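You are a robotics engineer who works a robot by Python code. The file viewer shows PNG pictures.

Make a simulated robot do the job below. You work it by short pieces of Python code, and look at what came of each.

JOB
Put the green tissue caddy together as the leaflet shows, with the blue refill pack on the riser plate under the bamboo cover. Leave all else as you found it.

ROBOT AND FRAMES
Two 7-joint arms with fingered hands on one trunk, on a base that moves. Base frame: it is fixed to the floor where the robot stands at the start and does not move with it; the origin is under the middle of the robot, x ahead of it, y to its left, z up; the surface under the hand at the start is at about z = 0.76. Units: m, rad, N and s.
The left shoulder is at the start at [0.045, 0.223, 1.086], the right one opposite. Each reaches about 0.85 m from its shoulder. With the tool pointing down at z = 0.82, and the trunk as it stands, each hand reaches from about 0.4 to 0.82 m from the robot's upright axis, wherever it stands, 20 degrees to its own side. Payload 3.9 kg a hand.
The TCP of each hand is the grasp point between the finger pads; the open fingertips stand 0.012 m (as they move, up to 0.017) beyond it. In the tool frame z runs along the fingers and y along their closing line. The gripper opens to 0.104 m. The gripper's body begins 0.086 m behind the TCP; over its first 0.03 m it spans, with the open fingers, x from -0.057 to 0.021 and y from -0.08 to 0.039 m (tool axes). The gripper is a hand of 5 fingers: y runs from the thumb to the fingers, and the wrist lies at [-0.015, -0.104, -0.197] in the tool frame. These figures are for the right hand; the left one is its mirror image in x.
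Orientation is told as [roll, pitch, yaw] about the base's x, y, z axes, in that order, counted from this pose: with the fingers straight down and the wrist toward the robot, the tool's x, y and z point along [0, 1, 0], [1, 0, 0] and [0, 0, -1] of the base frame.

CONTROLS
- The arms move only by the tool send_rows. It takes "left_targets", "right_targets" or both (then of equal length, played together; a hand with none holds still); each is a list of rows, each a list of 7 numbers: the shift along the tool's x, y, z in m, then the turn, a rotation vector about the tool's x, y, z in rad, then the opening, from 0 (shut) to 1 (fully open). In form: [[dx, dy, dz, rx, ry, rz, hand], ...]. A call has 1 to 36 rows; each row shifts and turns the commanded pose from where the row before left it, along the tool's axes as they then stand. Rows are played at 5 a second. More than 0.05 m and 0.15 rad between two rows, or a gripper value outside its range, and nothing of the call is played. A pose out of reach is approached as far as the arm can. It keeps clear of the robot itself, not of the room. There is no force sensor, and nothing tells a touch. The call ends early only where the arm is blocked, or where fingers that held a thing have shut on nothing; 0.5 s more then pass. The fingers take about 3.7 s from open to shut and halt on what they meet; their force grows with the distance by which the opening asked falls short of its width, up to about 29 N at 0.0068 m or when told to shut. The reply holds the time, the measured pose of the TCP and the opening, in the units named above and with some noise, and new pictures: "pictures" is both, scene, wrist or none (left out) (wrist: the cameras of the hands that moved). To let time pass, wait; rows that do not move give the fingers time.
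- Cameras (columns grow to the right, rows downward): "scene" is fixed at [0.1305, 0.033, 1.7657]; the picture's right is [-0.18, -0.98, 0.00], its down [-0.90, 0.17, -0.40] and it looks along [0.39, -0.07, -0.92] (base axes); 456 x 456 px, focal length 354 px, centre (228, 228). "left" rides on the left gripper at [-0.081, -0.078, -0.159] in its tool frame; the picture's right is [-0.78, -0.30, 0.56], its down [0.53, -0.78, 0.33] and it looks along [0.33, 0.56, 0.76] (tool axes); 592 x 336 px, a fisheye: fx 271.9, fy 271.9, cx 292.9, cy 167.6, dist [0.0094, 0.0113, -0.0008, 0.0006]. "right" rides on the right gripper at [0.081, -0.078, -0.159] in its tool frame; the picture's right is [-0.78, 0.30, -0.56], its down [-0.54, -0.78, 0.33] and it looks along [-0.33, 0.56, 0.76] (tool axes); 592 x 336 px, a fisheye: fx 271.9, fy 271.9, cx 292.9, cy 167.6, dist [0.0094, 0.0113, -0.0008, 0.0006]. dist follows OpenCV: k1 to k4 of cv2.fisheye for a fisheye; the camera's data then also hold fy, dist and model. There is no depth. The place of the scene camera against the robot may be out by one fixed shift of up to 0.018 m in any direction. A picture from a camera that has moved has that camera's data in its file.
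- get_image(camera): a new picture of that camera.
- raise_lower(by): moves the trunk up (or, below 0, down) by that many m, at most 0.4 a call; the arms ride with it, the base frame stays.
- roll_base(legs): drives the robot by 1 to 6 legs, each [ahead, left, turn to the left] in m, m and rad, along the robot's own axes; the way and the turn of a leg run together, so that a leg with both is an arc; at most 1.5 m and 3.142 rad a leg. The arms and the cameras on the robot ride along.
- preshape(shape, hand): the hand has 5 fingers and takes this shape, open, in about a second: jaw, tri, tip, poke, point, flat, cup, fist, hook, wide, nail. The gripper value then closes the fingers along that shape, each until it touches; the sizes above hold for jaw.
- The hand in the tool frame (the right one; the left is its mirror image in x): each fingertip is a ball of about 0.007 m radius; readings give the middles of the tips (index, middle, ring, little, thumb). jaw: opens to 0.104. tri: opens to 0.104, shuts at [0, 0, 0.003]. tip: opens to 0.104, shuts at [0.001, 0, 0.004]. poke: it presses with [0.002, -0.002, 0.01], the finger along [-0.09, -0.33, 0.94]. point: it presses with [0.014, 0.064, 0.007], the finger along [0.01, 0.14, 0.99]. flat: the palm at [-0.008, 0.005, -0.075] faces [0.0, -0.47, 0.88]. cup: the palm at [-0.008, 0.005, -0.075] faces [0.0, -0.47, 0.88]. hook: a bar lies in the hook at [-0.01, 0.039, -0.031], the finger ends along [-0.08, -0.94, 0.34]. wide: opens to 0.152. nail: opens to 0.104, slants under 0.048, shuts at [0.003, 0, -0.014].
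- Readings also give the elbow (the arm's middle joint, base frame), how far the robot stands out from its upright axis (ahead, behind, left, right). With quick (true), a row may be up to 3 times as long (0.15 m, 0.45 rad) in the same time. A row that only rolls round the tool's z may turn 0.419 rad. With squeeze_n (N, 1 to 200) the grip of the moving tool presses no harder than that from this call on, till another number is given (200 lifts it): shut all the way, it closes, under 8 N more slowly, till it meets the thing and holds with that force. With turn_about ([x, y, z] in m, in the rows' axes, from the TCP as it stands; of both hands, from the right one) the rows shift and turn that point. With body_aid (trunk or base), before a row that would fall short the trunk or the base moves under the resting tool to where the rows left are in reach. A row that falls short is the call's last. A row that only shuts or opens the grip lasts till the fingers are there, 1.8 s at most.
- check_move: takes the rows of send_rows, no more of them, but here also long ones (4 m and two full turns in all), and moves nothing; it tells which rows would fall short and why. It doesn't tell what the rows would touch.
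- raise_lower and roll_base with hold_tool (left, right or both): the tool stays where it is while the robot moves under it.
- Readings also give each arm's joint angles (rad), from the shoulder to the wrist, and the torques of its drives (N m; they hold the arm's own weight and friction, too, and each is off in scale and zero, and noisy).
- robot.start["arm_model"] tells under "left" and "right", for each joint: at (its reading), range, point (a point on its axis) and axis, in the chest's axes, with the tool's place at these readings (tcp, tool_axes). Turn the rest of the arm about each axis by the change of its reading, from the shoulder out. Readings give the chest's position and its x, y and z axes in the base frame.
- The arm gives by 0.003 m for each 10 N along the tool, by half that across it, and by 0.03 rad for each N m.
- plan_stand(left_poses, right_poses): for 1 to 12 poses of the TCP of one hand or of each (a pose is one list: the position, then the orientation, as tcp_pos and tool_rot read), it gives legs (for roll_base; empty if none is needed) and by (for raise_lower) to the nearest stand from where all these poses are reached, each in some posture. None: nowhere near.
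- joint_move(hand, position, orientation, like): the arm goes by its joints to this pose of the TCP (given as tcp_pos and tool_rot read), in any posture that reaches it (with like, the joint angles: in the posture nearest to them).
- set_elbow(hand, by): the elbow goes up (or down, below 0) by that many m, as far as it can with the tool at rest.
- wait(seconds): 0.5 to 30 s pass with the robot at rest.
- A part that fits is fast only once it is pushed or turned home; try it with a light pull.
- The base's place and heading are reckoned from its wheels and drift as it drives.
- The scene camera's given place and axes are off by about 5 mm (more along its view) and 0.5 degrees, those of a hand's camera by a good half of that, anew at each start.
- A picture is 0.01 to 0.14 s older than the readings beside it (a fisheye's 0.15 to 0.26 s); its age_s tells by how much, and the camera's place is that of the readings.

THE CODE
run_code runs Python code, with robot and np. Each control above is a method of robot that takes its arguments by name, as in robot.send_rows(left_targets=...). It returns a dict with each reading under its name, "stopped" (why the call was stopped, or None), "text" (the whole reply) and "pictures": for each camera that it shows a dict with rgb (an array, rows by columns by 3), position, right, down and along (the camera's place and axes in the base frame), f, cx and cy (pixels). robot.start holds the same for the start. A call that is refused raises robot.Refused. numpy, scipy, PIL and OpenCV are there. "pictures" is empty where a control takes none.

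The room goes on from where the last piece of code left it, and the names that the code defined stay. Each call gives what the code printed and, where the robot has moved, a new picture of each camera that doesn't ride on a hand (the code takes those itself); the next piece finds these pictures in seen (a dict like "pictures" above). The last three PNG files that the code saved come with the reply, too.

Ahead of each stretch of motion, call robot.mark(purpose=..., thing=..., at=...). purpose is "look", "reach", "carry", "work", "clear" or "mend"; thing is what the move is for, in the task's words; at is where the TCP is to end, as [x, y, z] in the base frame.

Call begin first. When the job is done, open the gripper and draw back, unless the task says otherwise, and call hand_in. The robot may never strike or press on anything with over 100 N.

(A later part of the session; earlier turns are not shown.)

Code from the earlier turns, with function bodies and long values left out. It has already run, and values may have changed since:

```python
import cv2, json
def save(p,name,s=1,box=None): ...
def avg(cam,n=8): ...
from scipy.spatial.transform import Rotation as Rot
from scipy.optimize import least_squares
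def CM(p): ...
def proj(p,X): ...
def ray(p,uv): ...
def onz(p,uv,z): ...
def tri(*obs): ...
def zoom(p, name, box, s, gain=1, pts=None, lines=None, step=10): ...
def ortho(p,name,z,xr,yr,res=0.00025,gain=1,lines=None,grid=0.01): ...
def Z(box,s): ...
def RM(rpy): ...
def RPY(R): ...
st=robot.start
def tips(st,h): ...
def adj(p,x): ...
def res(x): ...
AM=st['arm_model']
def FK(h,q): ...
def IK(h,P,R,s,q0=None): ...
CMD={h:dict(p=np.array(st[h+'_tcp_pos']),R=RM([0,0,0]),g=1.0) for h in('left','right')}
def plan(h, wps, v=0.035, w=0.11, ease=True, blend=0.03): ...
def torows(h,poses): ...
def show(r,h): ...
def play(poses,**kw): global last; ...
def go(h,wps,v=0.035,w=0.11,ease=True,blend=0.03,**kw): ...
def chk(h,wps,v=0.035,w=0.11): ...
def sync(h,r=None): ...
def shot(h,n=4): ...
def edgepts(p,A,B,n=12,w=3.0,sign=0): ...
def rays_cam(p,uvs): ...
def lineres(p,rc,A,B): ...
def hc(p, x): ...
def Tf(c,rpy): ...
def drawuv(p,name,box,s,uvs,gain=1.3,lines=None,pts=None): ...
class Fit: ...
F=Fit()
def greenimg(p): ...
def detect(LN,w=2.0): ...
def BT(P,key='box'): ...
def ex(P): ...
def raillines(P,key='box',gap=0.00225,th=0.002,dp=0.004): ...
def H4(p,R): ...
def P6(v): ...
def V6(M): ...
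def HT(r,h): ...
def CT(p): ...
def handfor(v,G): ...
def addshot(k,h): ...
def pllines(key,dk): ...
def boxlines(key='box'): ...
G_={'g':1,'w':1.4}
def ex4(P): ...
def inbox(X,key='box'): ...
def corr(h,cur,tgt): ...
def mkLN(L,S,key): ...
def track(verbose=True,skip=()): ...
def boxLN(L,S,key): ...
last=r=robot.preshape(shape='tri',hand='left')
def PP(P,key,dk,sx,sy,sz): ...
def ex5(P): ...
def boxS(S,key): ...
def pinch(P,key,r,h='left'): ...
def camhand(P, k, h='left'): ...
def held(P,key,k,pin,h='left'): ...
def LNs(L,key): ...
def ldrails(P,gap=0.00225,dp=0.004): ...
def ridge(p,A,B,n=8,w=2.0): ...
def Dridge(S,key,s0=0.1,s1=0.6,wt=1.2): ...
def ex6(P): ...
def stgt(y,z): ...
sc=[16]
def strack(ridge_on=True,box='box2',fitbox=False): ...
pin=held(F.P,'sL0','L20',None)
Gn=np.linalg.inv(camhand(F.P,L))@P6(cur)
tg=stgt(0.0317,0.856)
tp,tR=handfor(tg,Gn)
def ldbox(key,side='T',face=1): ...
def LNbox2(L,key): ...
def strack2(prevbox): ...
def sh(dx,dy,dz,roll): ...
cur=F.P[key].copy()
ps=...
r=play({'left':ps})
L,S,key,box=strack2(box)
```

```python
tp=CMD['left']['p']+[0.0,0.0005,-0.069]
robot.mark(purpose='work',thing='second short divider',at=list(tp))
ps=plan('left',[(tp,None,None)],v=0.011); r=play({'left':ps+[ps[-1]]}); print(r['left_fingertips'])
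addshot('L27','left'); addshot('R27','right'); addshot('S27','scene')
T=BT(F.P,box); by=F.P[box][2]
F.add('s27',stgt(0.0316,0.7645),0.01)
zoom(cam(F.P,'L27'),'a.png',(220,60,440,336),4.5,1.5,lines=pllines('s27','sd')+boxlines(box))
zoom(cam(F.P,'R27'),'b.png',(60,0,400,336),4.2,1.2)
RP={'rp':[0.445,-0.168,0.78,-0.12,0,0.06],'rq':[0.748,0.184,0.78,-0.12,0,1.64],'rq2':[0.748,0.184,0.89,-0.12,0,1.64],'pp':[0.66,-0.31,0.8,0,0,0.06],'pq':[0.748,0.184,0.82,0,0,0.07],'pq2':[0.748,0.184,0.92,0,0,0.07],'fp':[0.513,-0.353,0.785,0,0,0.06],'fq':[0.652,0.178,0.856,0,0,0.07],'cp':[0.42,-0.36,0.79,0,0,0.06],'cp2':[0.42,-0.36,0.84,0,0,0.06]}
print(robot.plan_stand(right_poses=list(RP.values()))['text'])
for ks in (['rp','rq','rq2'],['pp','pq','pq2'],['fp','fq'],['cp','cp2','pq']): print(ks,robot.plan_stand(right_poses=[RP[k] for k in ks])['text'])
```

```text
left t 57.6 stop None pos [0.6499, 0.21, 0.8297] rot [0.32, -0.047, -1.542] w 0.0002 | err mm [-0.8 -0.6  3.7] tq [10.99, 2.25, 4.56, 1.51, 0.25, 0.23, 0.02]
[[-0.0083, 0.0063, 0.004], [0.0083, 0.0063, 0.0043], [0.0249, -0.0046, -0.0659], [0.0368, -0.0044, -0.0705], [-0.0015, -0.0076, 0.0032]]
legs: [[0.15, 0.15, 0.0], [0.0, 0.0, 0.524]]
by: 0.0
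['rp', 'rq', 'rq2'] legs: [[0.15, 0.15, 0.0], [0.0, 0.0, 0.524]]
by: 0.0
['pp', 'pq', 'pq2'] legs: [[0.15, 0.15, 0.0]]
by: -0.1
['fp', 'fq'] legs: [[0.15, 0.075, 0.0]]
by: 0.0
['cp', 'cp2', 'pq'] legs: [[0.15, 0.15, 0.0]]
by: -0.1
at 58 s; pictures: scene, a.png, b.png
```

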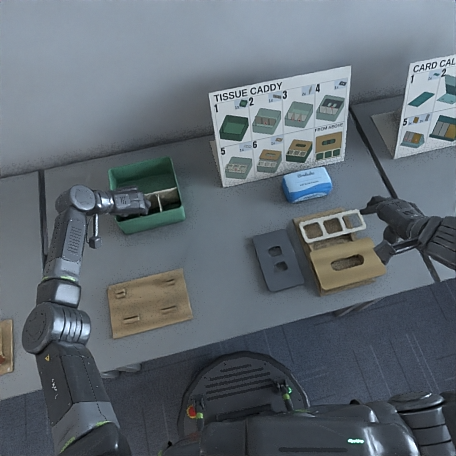

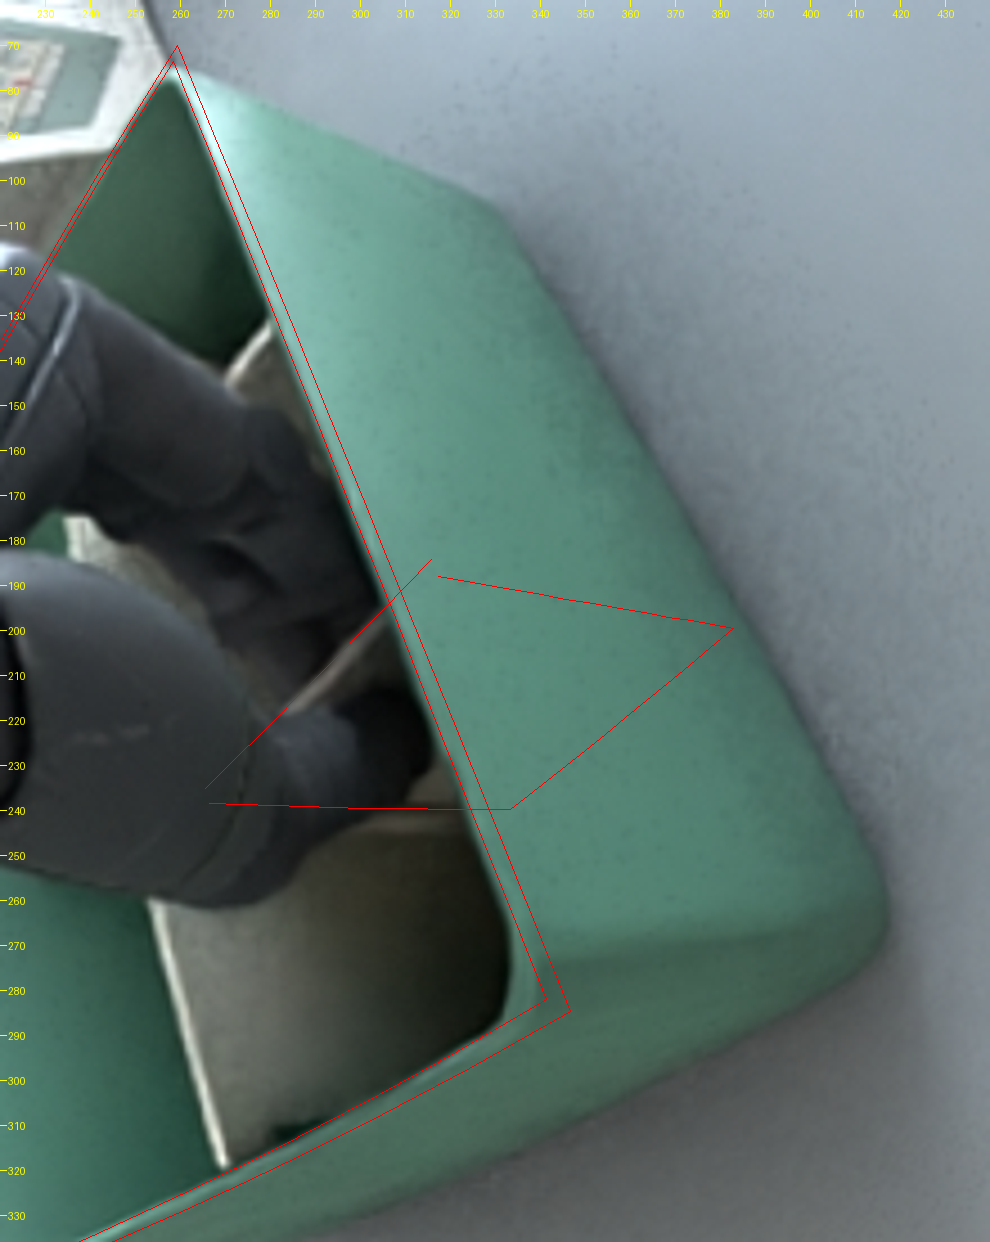

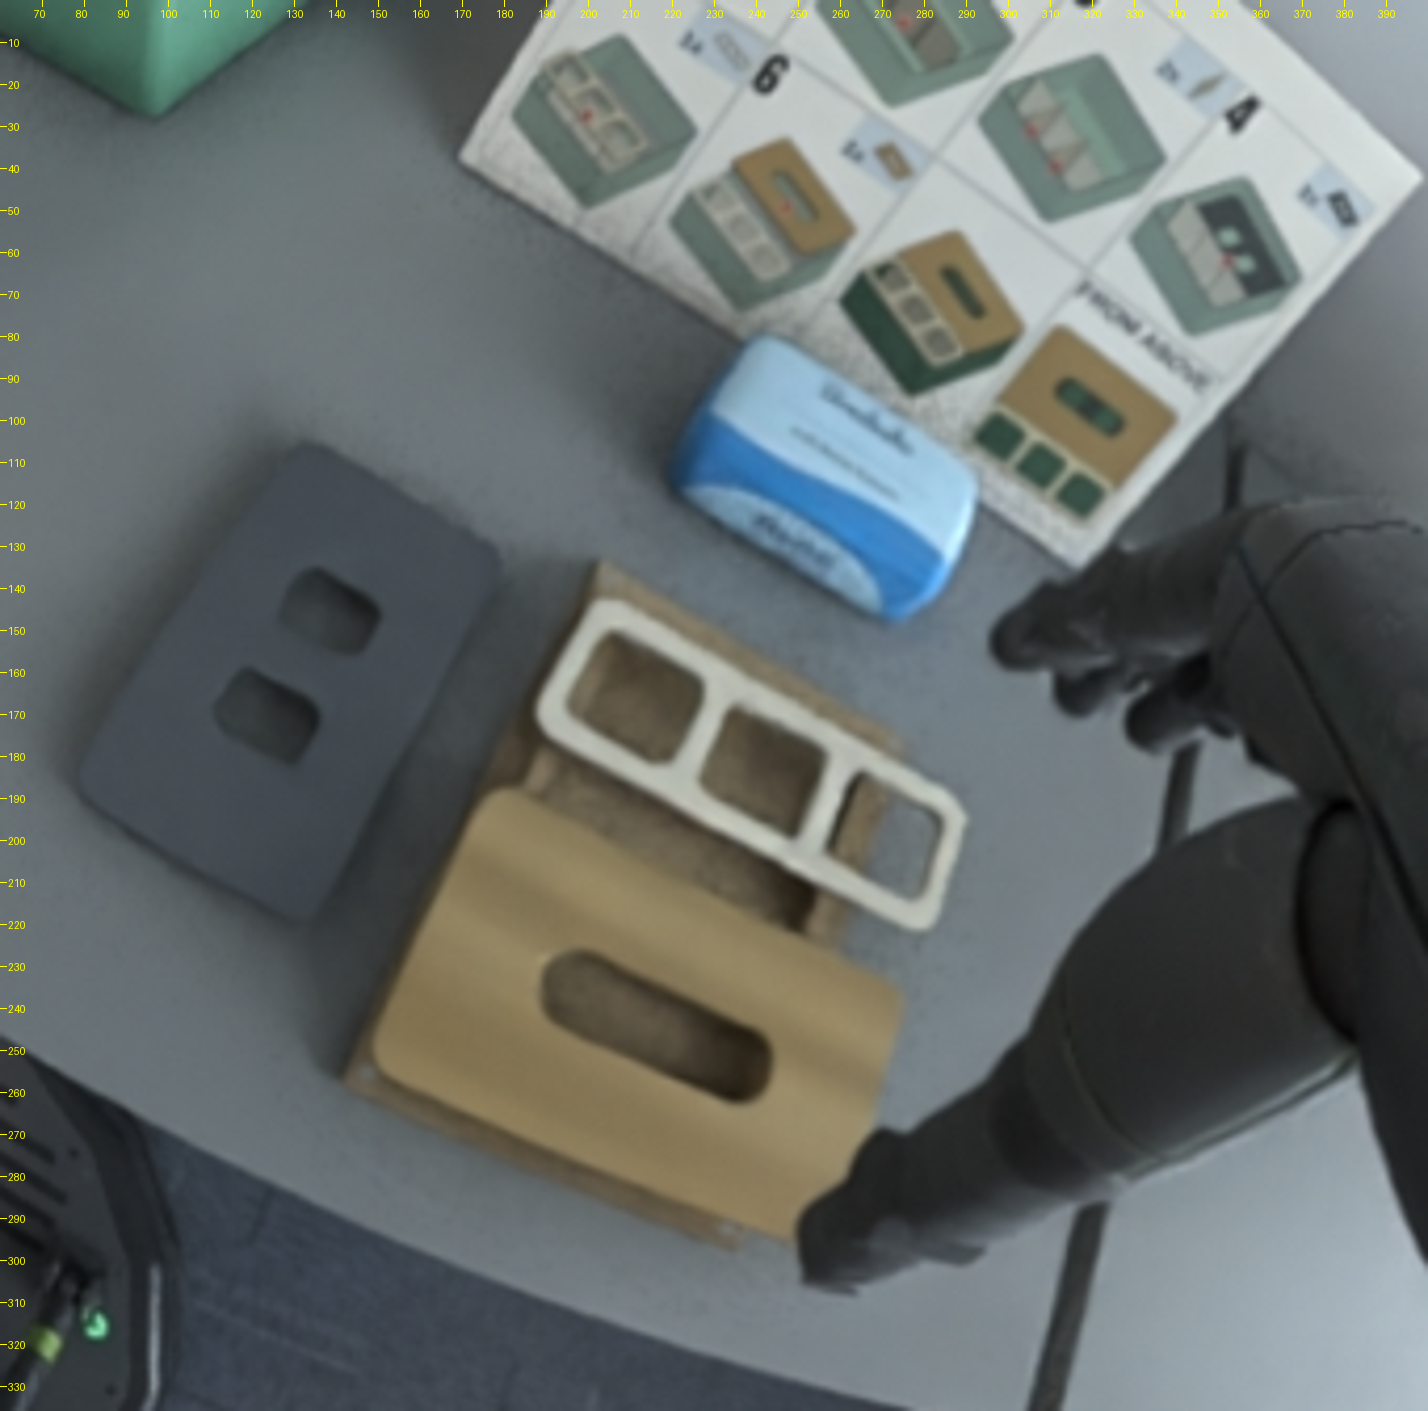

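```python
cS=cam(F.P,'S27')
print('feet',[onz(cS,q,0.04) for q in ((140,366),(120,374),(335,314),(345,315))],'edge',[onz(cS,q,0.762) for q in ((100,375),(200,346),(300,323))],'base',[onz(cS,q,0.25) for q in ((240,351),(178,420),(308,400))])
def stand(x,y,th,h):
    c=np.array([0.0085-0.2*h-1.1*h*h,0,1.090+h]); pit=0.123-1.01*h
    Rz=Rot.from_euler('z',th).as_matrix(); C=Rz@Rot.from_euler('y',pit).as_matrix()
    return {'chest position':Rz@c+[x,y,0],'chest axes':C.T}
q0=[0.8,0.7,-0.3,1.6,-0.6,1.5,-0.6]
print(st['right_joint angles'])
def wrist(p): 
    R=RM(p[3:]); m=AM['right']; w=np.array(m['tool_axes'])@(np.array(m['point'][5])-np.array(m['tcp'])); return np.array(p[:3])+R@w
for s_ in [(0.1,0.05,0.5,0),(0.1,0.1,0.4,0),(0.1,0.1,0.55,0),(0.12,0.08,0.5,0),(0.12,0.08,0.5,0.04),(0.12,0.08,0.5,0.08),(0.13,0.1,0.6,0.08),(0.1,0.08,0.65,0.0)]:
    S_=stand(*s_); shd=S_['chest position']+S_['chest axes'].T@np.array(AM['right']['point'][1]); print(s_,shd)
    print('   ',{k:round(float(np.linalg.norm(wrist(p)-shd)),3) for k,p in RP.items()})
S_=stand(0.12,0.08,0.5,0.0)
for k,p in RP.items():
    q,e,el=IK('right',np.array(p[:3]),RM(p[3:]),S_,q0); print(k,q.round(2),round(e,4),el.round(3))
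zoom(cS,'a.png',(60,290,400,456),4.4,2.2)
```

```text
feet [array([0.2978, 0.4196, 0.04  ]), array([0.2817, 0.511 , 0.04  ]), array([ 0.3487, -0.5207,  0.04  ]), array([ 0.3349, -0.5662,  0.04  ])] edge [array([0.2303, 0.3644, 0.762 ]), array([0.2507, 0.0971, 0.762 ]), array([ 0.2567, -0.1829,  0.762 ])] base [array([ 0.2566, -0.0291,  0.25  ]), array([0.0613, 0.2509, 0.25  ]), array([ 0.0316, -0.248 ,  0.25  ])]
[0.517, 1.726, -0.112, 2.396, -1.744, 1.213, -2.274]
(0.1, 0.05, 0.5, 0) [ 0.2492 -0.1228  1.0857]
    {'rp': 0.148, 'rq': 0.548, 'rq2': 0.537, 'pp': 0.382, 'pq': 0.492, 'pq2': 0.488, 'fp': 0.316, 'fq': 0.41, 'cp': 0.285, 'cp2': 0.271}
(0.1, 0.1, 0.4, 0) [ 0.2312 -0.0869  1.0857]
    {'rp': 0.173, 'rq': 0.552, 'rq2': 0.541, 'pp': 0.417, 'pq': 0.487, 'pq2': 0.484, 'fp': 0.354, 'fq': 0.401, 'cp': 0.322, 'cp2': 0.31}
(0.1, 0.1, 0.55, 0) [ 0.2576 -0.0652  1.0857]
    {'rp': 0.169, 'rq': 0.521, 'rq2': 0.51, 'pp': 0.41, 'pq': 0.454, 'pq2': 0.45, 'fp': 0.36, 'fq': 0.367, 'cp': 0.336, 'cp2': 0.325}
(0.12, 0.08, 0.5, 0) [ 0.2692 -0.0928  1.0857]
    {'rp': 0.148, 'rq': 0.519, 'rq2': 0.507, 'pp': 0.384, 'pq': 0.459, 'pq2': 0.455, 'fp': 0.331, 'fq': 0.376, 'cp': 0.308, 'cp2': 0.296}
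(0.12, 0.08, 0.5, 0.04) [ 0.2608 -0.0974  1.1273]
    {'rp': 0.183, 'rq': 0.538, 'rq2': 0.518, 'pp': 0.399, 'pq': 0.476, 'pq2': 0.463, 'fp': 0.346, 'fq': 0.391, 'cp': 0.321, 'cp2': 0.303}
(0.12, 0.08, 0.5, 0.08) [ 0.2492 -0.1038  1.1689]
    {'rp': 0.221, 'rq': 0.563, 'rq2': 0.536, 'pp': 0.419, 'pq': 0.5, 'pq2': 0.479, 'fp': 0.366, 'fq': 0.413, 'cp': 0.339, 'cp2': 0.315}
(0.13, 0.1, 0.6, 0.08) [ 0.2769 -0.07    1.1689]
    {'rp': 0.223, 'rq': 0.529, 'rq2': 0.5, 'pp': 0.42, 'pq': 0.461, 'pq2': 0.438, 'fp': 0.381, 'fq': 0.372, 'cp': 0.363, 'cp2': 0.34}
(0.1, 0.08, 0.65, 0.0) [ 0.2733 -0.0686  1.0857]
    {'rp': 0.16, 'rq': 0.507, 'rq2': 0.496, 'pp': 0.396, 'pq': 0.442, 'pq2': 0.438, 'fp': 0.35, 'fq': 0.357, 'cp': 0.331, 'cp2': 0.319}
rp [ 1.4   2.36 -2.2   2.46 -2.81  0.38 -2.  ] 0.079 [ 0.196 -0.408  1.138]
rq [ 0.92  0.52 -0.49  1.34 -2.    1.37  2.29] 0.0001 [ 0.535 -0.122  0.896]
rq2 [ 1.13  0.57 -0.55  1.4  -1.89  1.51  2.44] 0.0001 [ 0.567 -0.123  0.951]
pp [ 0.67  2.08 -1.33  1.96 -2.21  0.22 -2.05] 0.0001 [ 0.349 -0.386  1.211]
pq [ 1.38  0.67 -1.33  1.64 -2.45  1.49 -1.77] 0.0 [ 0.585 -0.135  1.006]
pq2 [ 1.56  0.67 -1.28  1.66 -2.3   1.64 -1.84] 0.0 [ 0.594 -0.13   1.054]
fp [ 1.09  2.41 -1.9   2.17 -2.39  0.1  -2.23] 0.0001 [ 0.212 -0.391  1.211]
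fq [ 1.4   0.7  -1.32  2.   -2.41  1.75 -1.56] 0.0 [ 0.586 -0.143  1.014]
cp [ 0.84  2.52 -2.11  2.24 -1.77 -0.3  -2.95] 0.0027 [ 0.213 -0.358  1.271]
cp2 [ 0.37  2.52 -1.99  2.29 -1.7  -0.66 -2.84] 0.0002 [ 0.308 -0.308  1.331]
at 58 s; pictures: a.png
```

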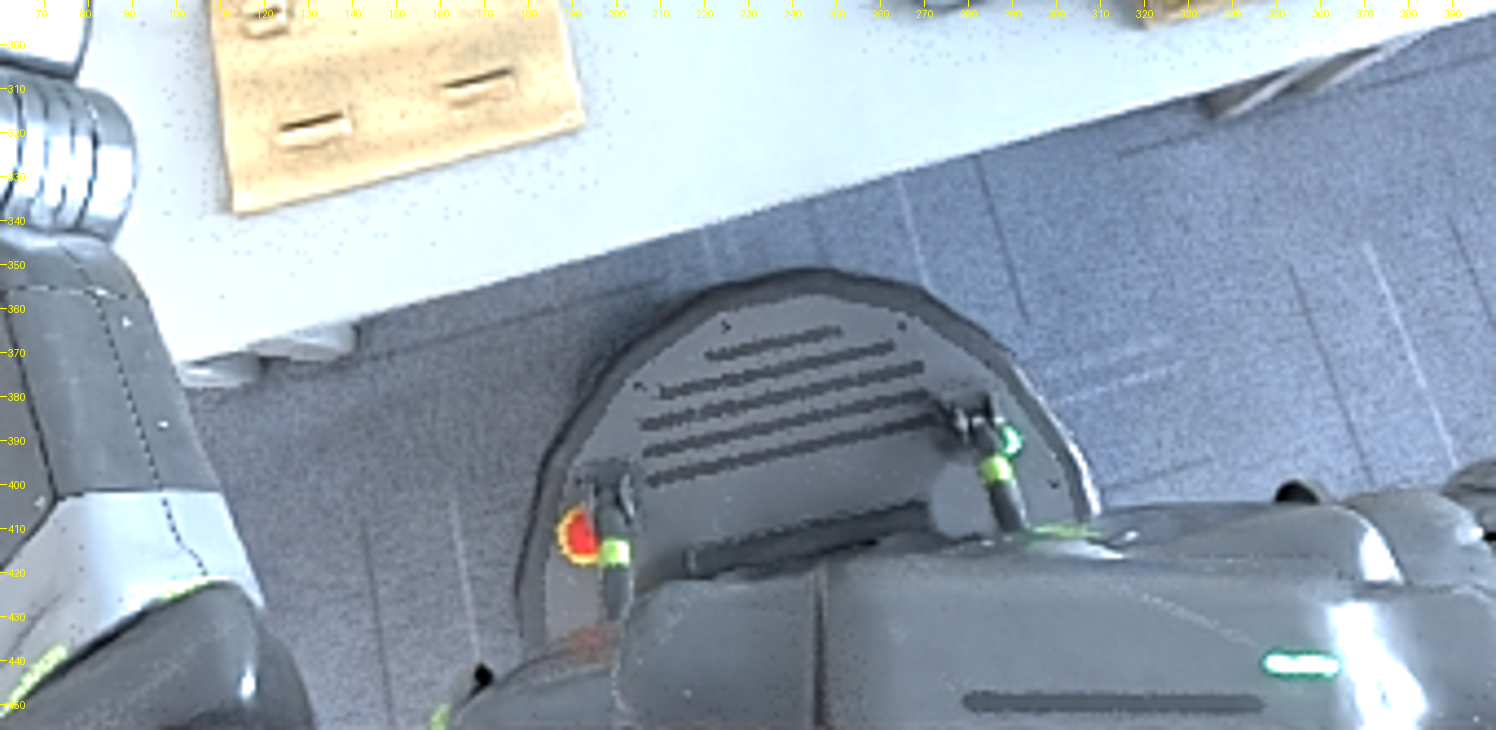

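```python
print('band',tri((cS,(60+995/4.4,290+470/4.4)),(cam(F.P,'R27'),(70.7,319))))
for s_ in [(0.11,0.1,0.25,0.0),(0.11,0.1,0.3,0.0)]:
    S_=stand(*s_); shd=S_['chest position']+S_['chest axes'].T@np.array(AM['right']['point'][1])
    for k,p in RP.items():
        best=min((IK('right',np.array(p[:3]),RM(p[3:]),S_,q) for q in ([0.8,0.7,-0.3,1.6,-2.3,1.5,-2.3],[0.5,1.7,-0.1,2.3,-1.7,1.2,-2.3])),key=lambda o:o[1]); print(k,round(float(np.linalg.norm(wrist(p)-shd)),3),best[0].round(2),round(best[1],4),best[2].round(2))
```

```text
band (array([ 0.0604, -0.1616,  0.3057]), [array([0.3, 0.3]), array([-0. , -0.4])])
rp 0.179 [ 0.3   1.86 -0.94  2.46 -2.7   0.72 -1.64] 0.0572 [ 0.29 -0.41  1.16]
rq 0.576 [ 1.87  0.3  -2.52  1.12 -2.81 -0.51 -1.92] 0.0393 [ 0.54 -0.11  1.13]
rq2 0.565 [ 2.22  0.35 -2.52  1.61 -1.68  0.07 -2.95] 0.0819 [ 0.51 -0.13  1.23]
pp 0.422 [ 0.29  1.75 -0.62  1.8  -1.91  0.52 -2.51] 0.0 [ 0.3  -0.42  1.13]
pq 0.513 [ 1.13  0.2  -0.86  1.37 -2.81  1.55 -2.23] 0.0 [ 0.5  -0.08  0.92]
pq2 0.509 [ 1.29  0.18 -0.79  1.39 -2.74  1.73 -2.28] 0.0 [ 0.52 -0.07  0.97]
fp 0.35 [ 0.84  2.08 -1.48  2.09 -2.22  0.21 -2.3 ] 0.0001 [ 0.2  -0.41  1.19]
fq 0.427 [ 1.06  0.25 -0.88  1.78 -2.81  1.86 -2.09] 0.0 [ 0.49 -0.1   0.91]
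cp 0.312 [ 0.98  2.31 -1.77  2.24 -2.36  0.08 -2.34] 0.0001 [ 0.12 -0.39  1.22]
cp2 0.3 [ 0.66  2.44 -1.56  2.28 -2.02 -0.1  -2.52] 0.0001 [ 0.15 -0.35  1.29]
rp 0.174 [ 0.46  1.93 -1.18  2.46 -2.81  0.62 -1.56] 0.061 [ 0.29 -0.41  1.18]
rq 0.565 [ 1.98  0.39 -2.52  1.5  -1.82  0.02 -2.95] 0.0643 [ 0.54 -0.12  1.16]
rq2 0.554 [ 2.23  0.42 -2.52  1.65 -1.7   0.1  -2.95] 0.0793 [ 0.52 -0.14  1.23]
pp 0.417 [ 0.36  1.84 -0.79  1.83 -1.9   0.41 -2.44] 0.0 [ 0.31 -0.41  1.16]
pq 0.502 [ 1.1   0.27 -0.83  1.43 -2.81  1.58 -2.21] 0.0 [ 0.5  -0.09  0.92]
pq2 0.498 [ 1.27  0.24 -0.77  1.45 -2.73  1.76 -2.27] 0.0 [ 0.53 -0.07  0.97]
fp 0.349 [ 0.92  2.14 -1.59  2.1  -2.2   0.18 -2.35] 0.0001 [ 0.2  -0.41  1.2 ]
fq 0.416 [ 1.04  0.3  -0.84  1.83 -2.81  1.89 -2.08] 0.0 [ 0.49 -0.1   0.9 ]
cp 0.314 [ 1.    2.37 -1.84  2.23 -2.36  0.04 -2.35] 0.0001 [ 0.13 -0.38  1.22]
cp2 0.302 [ 0.68  2.48 -1.64  2.28 -2.05 -0.14 -2.5 ] 0.0001 [ 0.16 -0.34  1.29]
at 58 s; pictures: none, as the robot has not moved
```

```python
s=last
for pos in ([0.445,-0.168,0.93],[0.445,-0.168,0.88]):
    q,e,el=IK('right',np.array(pos),RM([-0.12,0,0.06]),s,[0.5,0.6,-0.35,2.2,0.44,-1.7,0.68]); print(q,e)
qa=np.array(s['right_joint angles']); Cc=np.array(s['chest axes']).T
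for t in np.linspace(0,1,11):
    p_,R_,pts=FK('right',qa+(q-qa)*t); p_=Cc@p_+s['chest position']; print(round(t,1),p_.round(3),(Cc@R_)[:,2].round(2),(Cc@pts[5]+s['chest position']).round(2))
# pack silhouette fit
def packmask(p):
    a=np.asarray(p['rgb']).astype(float); return ((a[...,2]-a[...,0])>38)&(a[...,2]>85)
Cs=[cam(F.P,k) for k in ('R0','R27','S27')]; sup=[]
for c in Cs:
    m=packmask(c).astype('uint8'); n,lab=cv2.connectedComponents(m); u=proj(c,[0.665,-0.315,0.81]).astype(int); m=(lab==lab[u[1],u[0]]).astype('uint8')
    pts=np.argwhere(m)[:,::-1]+0.5
    for a in np.linspace(0,2*np.pi,36,endpoint=False):
        d=np.array([np.cos(a),np.sin(a)]); uv=pts[(pts@d).argmax()]+0.3*d; n=np.cross(ray(c,uv),ray(c,uv+[-d[1],d[0]])); n/=np.linalg.norm(n)
        if n@ray(c,uv+d)<0: n=-n
        sup.append((n,n@c['position']))
def fpk(x):
    R=Rot.from_euler('z',x[2]).as_matrix(); h=np.array([x[3],x[4],x[5]/2]); c=np.array([x[0],x[1],0.7625+x[5]/2])
    return [(n@c+np.abs(n@R)@(h-x[6])+x[6]-d)*1000 for n,d in sup]
o=least_squares(fpk,[0.665,-0.315,0.06,0.037,0.065,0.053,0.01],loss='soft_l1',x_scale=0.01); print(o.x,np.std(o.fun)); PK=o.x
def boxwire(cx,cy,yaw,a,b,z0,z1):
    T=Tf([cx,cy,0],[0,0,yaw]); c=[(a,b),(a,-b),(-a,-b),(-a,b),(a,b)]
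    return [[T(*q,z) for q in c] for z in (z0,z1)]+[[T(*q,z0),T(*q,z1)] for q in c[:4]]
wire=boxwire(*PK[:5],0.7625,0.7625+PK[5])
zoom(Cs[0],'a.png',(220,40,340,145),9,1.2,lines=wire); zoom(cam(F.P,'L21'),'b.png',(150,0,420,140),5,1.0,lines=wire)
zoom(cam(F.P,'L1'),'c.png',(520,0,592,90),10,1.6)
```

```text
[ 0.6694  0.4741 -0.5808  2.1801  0.3483 -1.9029  0.6274] 1.3124202411159926e-05
[ 0.5512  0.493  -0.61    2.1423  0.2663 -1.7604  0.6304] 1.0906608277097462e-05
0.0 [ 0.372 -0.331  1.051] [ 0.  0. -1.] [ 0.27 -0.35  1.25]
0.1 [ 0.383 -0.244  1.07 ] [ 0.03  0.6  -0.8 ] [ 0.27 -0.36  1.23]
0.2 [ 0.4   -0.192  1.13 ] [ 0.09  0.96 -0.28] [ 0.28 -0.37  1.2 ]
0.3 [ 0.425 -0.192  1.2  ] [0.21 0.92 0.34] [ 0.29 -0.37  1.17]
0.4 [ 0.457 -0.234  1.245] [0.37 0.52 0.77] [ 0.3  -0.36  1.15]
0.5 [ 0.493 -0.294  1.24 ] [ 0.56 -0.03  0.83] [ 0.31 -0.34  1.13]
0.6 [ 0.525 -0.339  1.185] [ 0.7  -0.49  0.52] [ 0.32 -0.32  1.11]
0.7 [ 0.543 -0.346  1.098] [ 0.73 -0.68 -0.  ] [ 0.33 -0.29  1.09]
0.8 [ 0.536 -0.31   1.004] [ 0.6  -0.6  -0.52] [ 0.33 -0.25  1.08]
0.9 [ 0.503 -0.243  0.927] [ 0.34 -0.36 -0.87] [ 0.34 -0.21  1.08]
1.0 [ 0.445 -0.168  0.88 ] [ 0.01 -0.12 -0.99] [ 0.34 -0.17  1.08]
[ 0.6654 -0.3191  0.0465  0.0499  0.074   0.0517  0.0234] 1.567421373085703
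at 58 s; pictures: a.png, b.png, c.png
```

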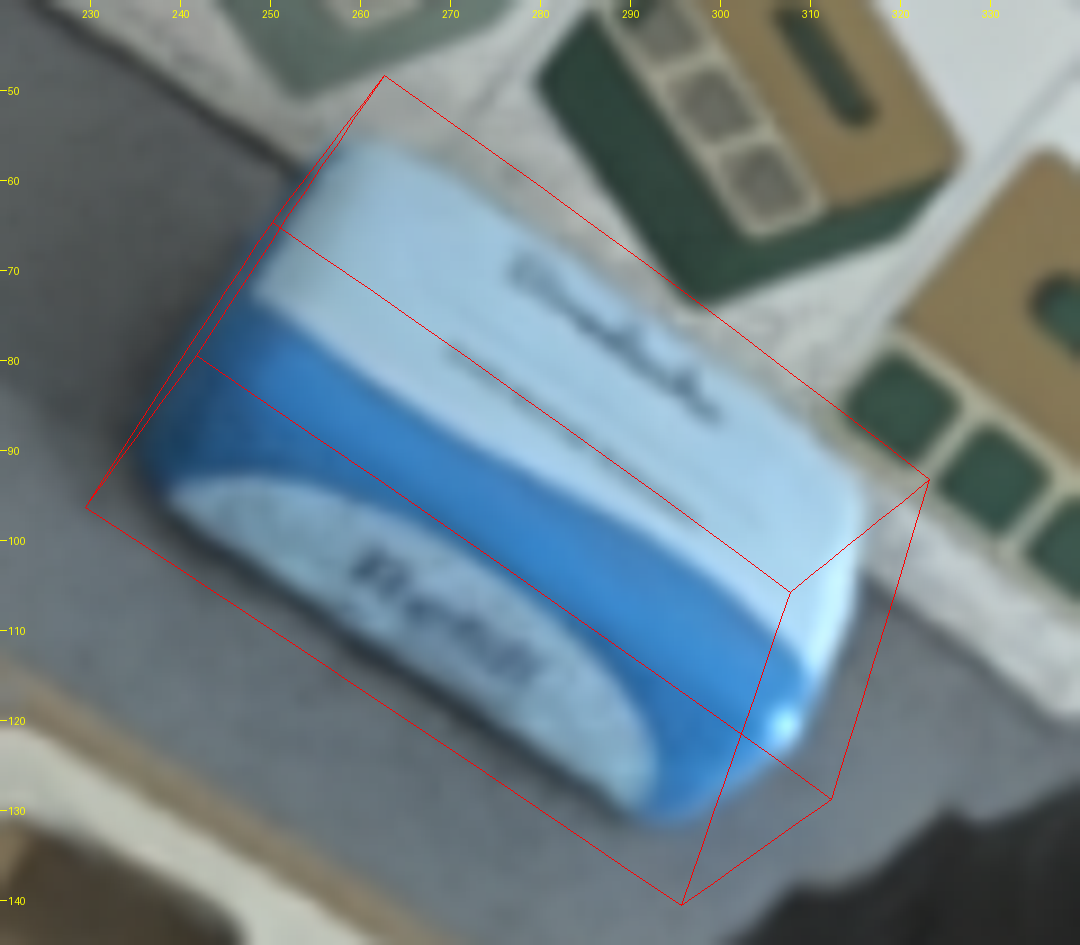

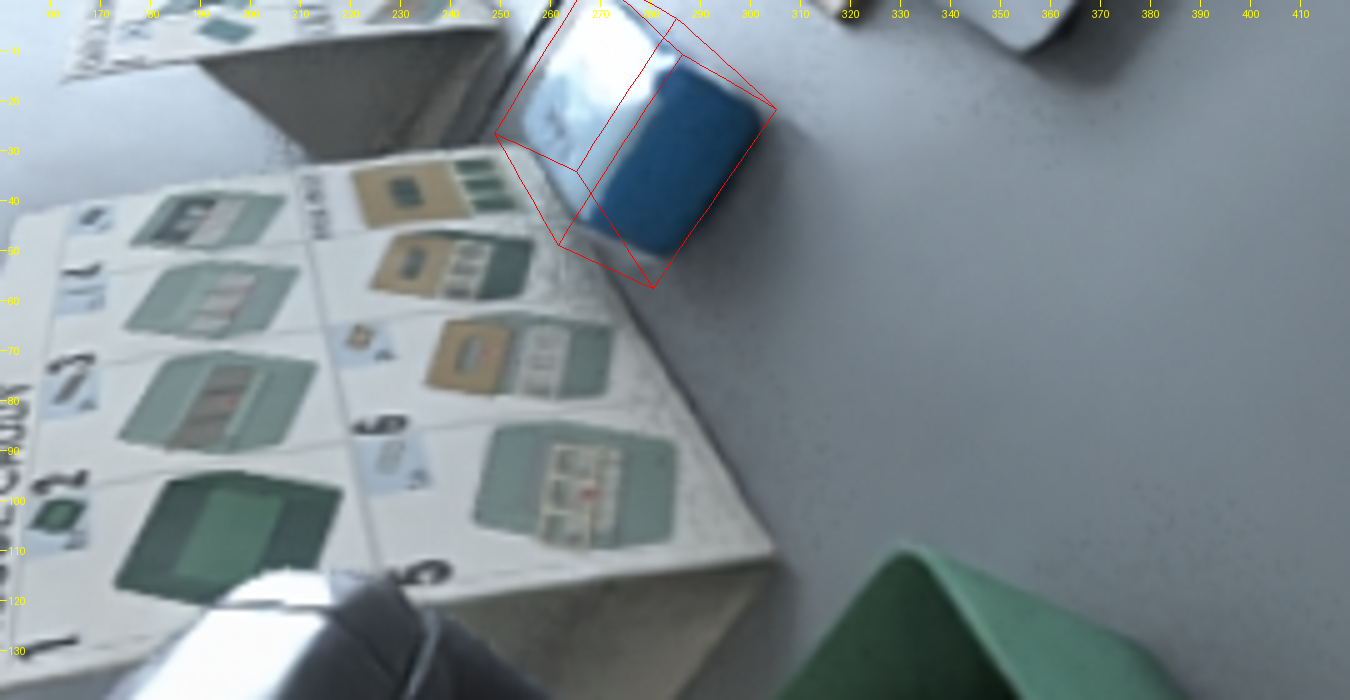

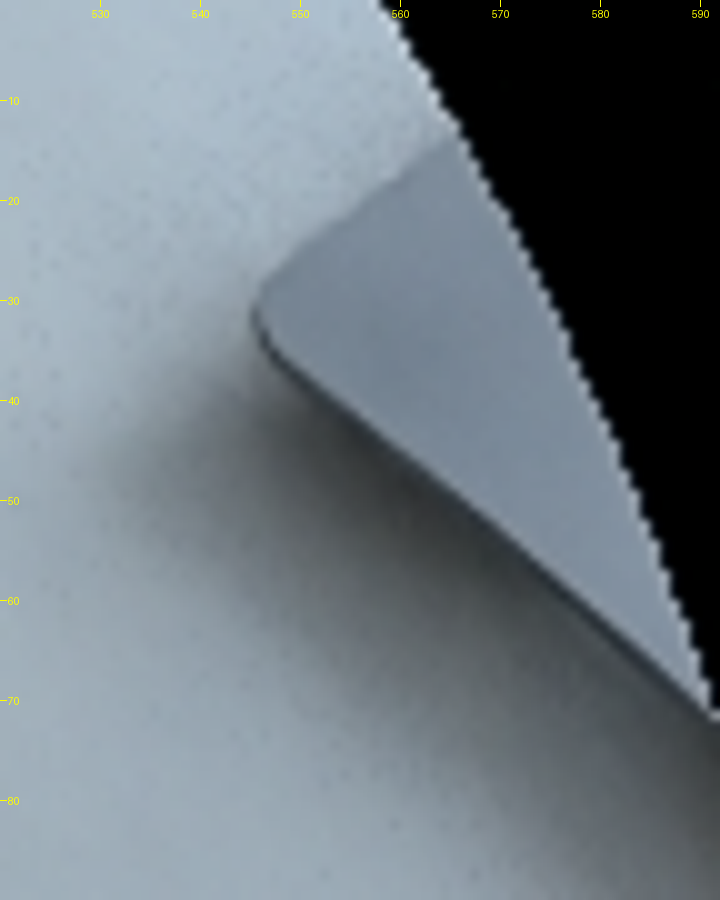

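```python
p=CMD['left']['p']+[0,0,0.003];R=CMD['left']['R']
robot.mark(purpose='clear',thing='second short divider',at=[0.56,0.22,1.04])
r=play({'left':[(p,R,0.0),(p,R,0.18)]})
r=go('left',[(p+[0,0,0.07],None,None),([0.56,0.22,1.04],[0,0,-1.2],0.3)],v=0.028,blend=0.015)
addshot('L28','left')
robot.mark(purpose='reach',thing='riser plate',at=[0.445,-0.168,0.778])
last=r=robot.preshape(shape='tri',hand='right'); print(r['right_fingertips'])
try:
    last=r=robot.joint_move(hand='right',position=[0.445,-0.168,0.93],orientation=[-0.1,0,0.06],like=[0.6,0.55,-0.5,2.18,0.4,-1.87,0.63]); print(r['text'])
except robot.Refused as e: print('refused',e)
zoom(cam(F.P,'L28'),'a.png',(180,0,500,336),4.4,1.2)
```

```text
left t 59.3 stop None pos [0.6501, 0.2103, 0.8295] rot [0.314, -0.044, -1.541] w 0.019 | err mm [-0.6 -0.3  0.5] tq [12.95, 2.67, 5.79, 2.26, 0.59, 0.26, 0.05]
left t 61.9 stop None pos [0.56, 0.2205, 1.0401] rot [-0.004, 0.0, -1.2] w 0.0311 | err mm [0.  0.5 0.1] tq [11.91, 0.82, 8.38, 0.89, 0.48, 0.54, -0.01]
[[0.0087, 0.0585, 0.0022], [-0.009, 0.0591, 0.0039], [-0.0247, -0.0075, -0.0521], [-0.0375, -0.0092, -0.0567], [0.0004, -0.0591, 0.0022]]
t: 67.8
left_tcp_pos: [0.5594, 0.2211, 1.0399]
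left_tool_rot: [-0.004, 0.0, -1.2]
left_gripper_width: 0.0311
left_shape: tri
left_fingertips: [[-0.0084, 0.0222, 0.0037], [0.0087, 0.0211, 0.004], [0.0252, -0.0069, -0.0557], [0.0363, -0.0083, -0.0617], [-0.0001, -0.0232, 0.0027]]
left_joint angles: [1.433, 0.747, -1.025, 1.292, 1.737, -1.44, -0.686]
left_joint torques: [11.68, 1.5, 8.55, 1.14, 0.45, 0.57, 0.02]
left_elbow: [0.2707, 0.4348, 1.1327]
right_tcp_pos: [0.4442, -0.1671, 0.9301]
right_tool_rot: [-0.102, 0.002, 0.062]
right_gripper_width: 0.102
right_shape: tri
right_fingertips: [[0.0087, 0.0585, 0.0022], [-0.009, 0.0591, 0.0039], [-0.0247, -0.0066, -0.0547], [-0.0356, -0.0093, -0.0609], [0.0007, -0.0601, 0.0019]]
right_joint angles: [0.808, 0.644, -0.77, 2.192, 0.52, -1.799, 0.841]
right_joint torques: [11.71, 2.27, 4.77, 2.78, -0.75, 0.18, 0.23]
right_elbow: [0.2226, -0.4097, 0.9843]
trunk travel left (down, up): [-0.286, 0.105]
robot x, y, heading: [-0.0023, -0.001, -0.001]
stands out: [0.627, 0.375, 0.51, 0.486]
chest position: [-0.0159, 0.0008, 1.1725]
chest axes: [[0.9991, 0.0, -0.0427], [0.0, 1.0, -0.0004], [0.0427, 0.0004, 0.9991]]
at 68 s; pictures: scene, a.png
```

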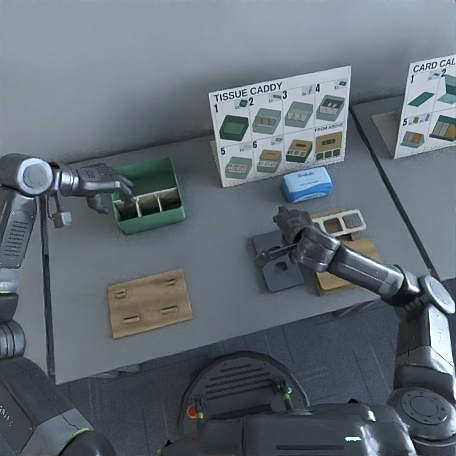

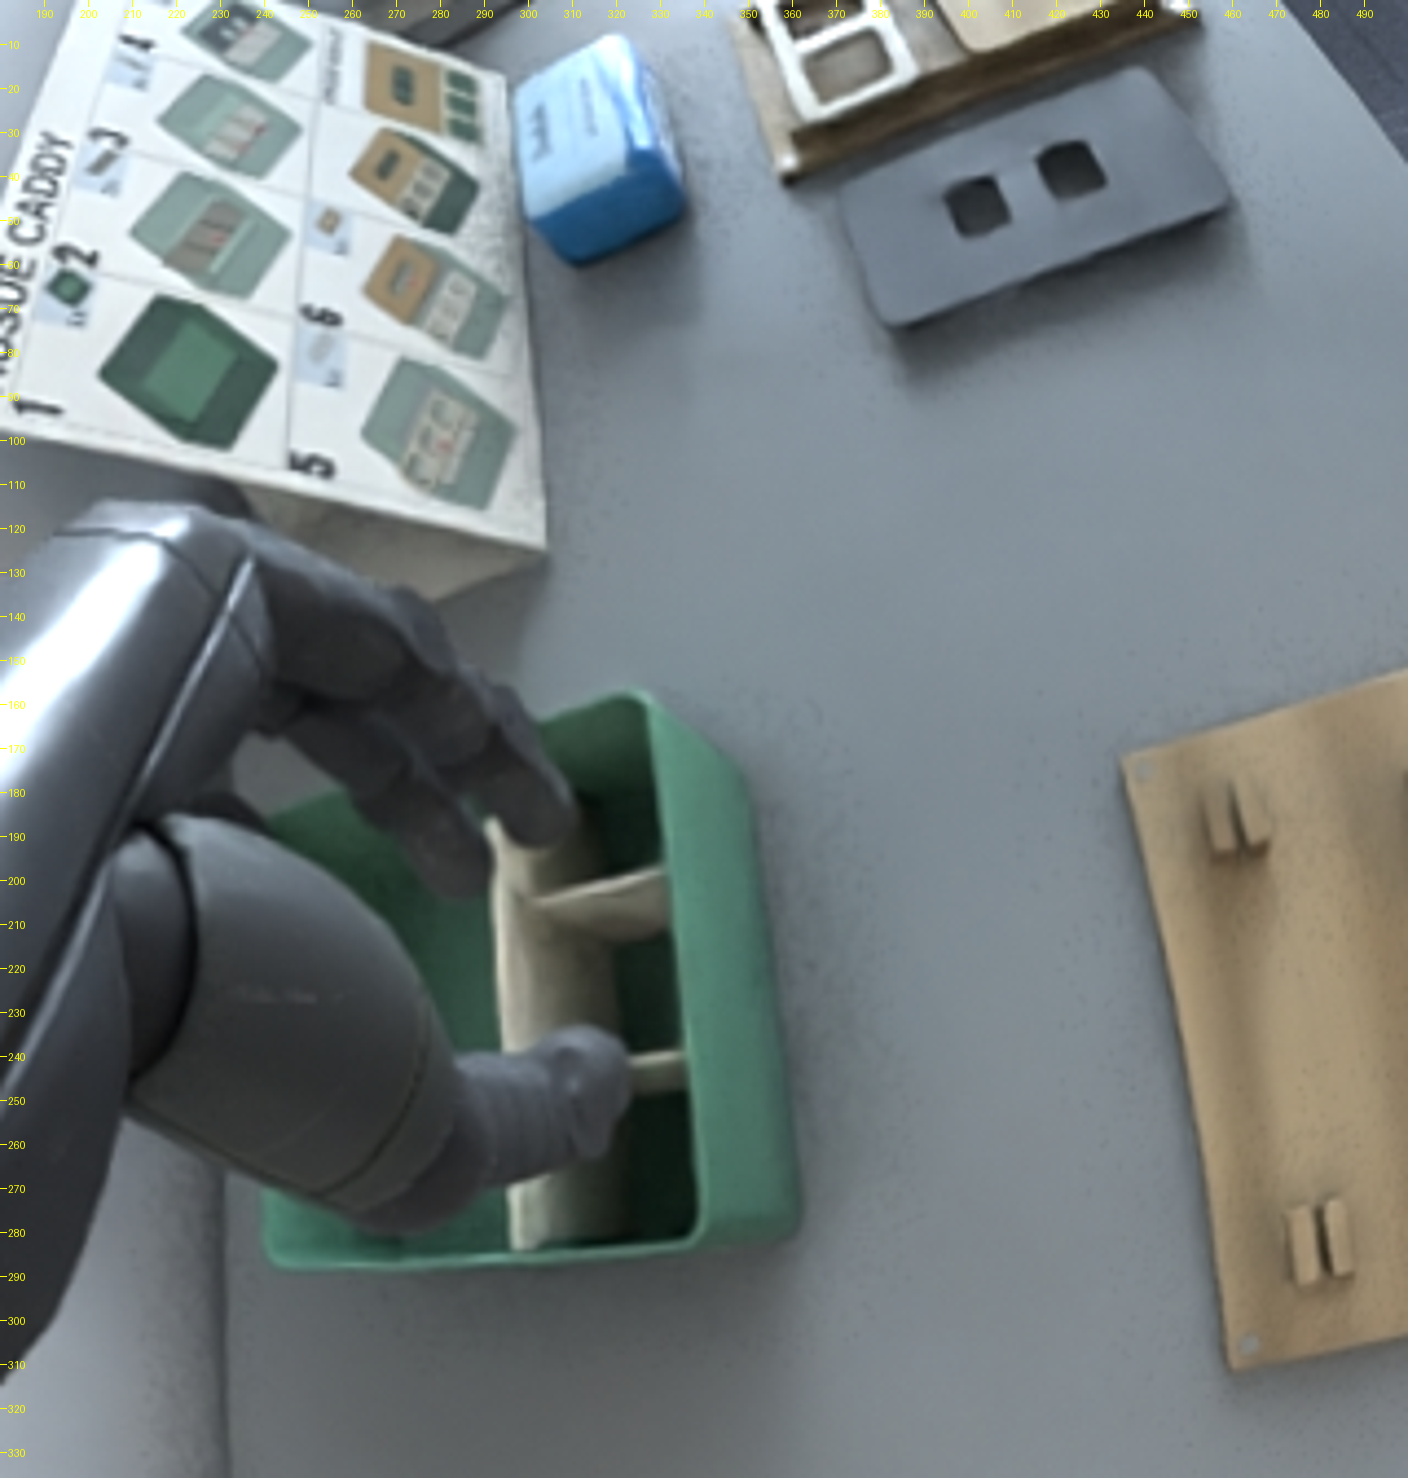

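```python
addshot('R29','right'); addshot('S29','scene')
robot.mark(purpose='reach',thing='riser plate',at=[0.445,-0.168,0.778])
last=r=robot.raise_lower(by=-0.08); sync('left'); sync('right'); CMD['right']['g']=1.0; show(r,'left'); show(r,'right'); print(r['chest position'])
addshot('R30','right'); addshot('L30','left')
zoom(cam(F.P,'R29'),'a.png',(140,0,480,336),4.4,1.4)
zoom(cam(F.P,'R30'),'b.png',(140,0,480,336),4.4,1.4)
zoom(cam(F.P,'L28'),'c.png',(285,0,470,85),8,1.3)
```

```text
left t 69.4 stop None pos [0.5595, 0.2205, 0.9633] rot [-0.002, -0.005, -1.199] w 0.0311 | err mm [0. 0. 0.] tq [10.88, 3.35, 6.89, 1.67, 0.35, 0.71, -0.01]
right t 69.4 stop None pos [0.4447, -0.1673, 0.8514] rot [-0.099, -0.002, 0.06] w 0.102 | err mm [0. 0. 0.] tq [10.21, 2.18, 3.55, 3.09, -0.88, 0.33, 0.1]
[0.0069, 0.0008, 1.0895]
at 69 s; pictures: scene, a.png, b.png, c.png
```

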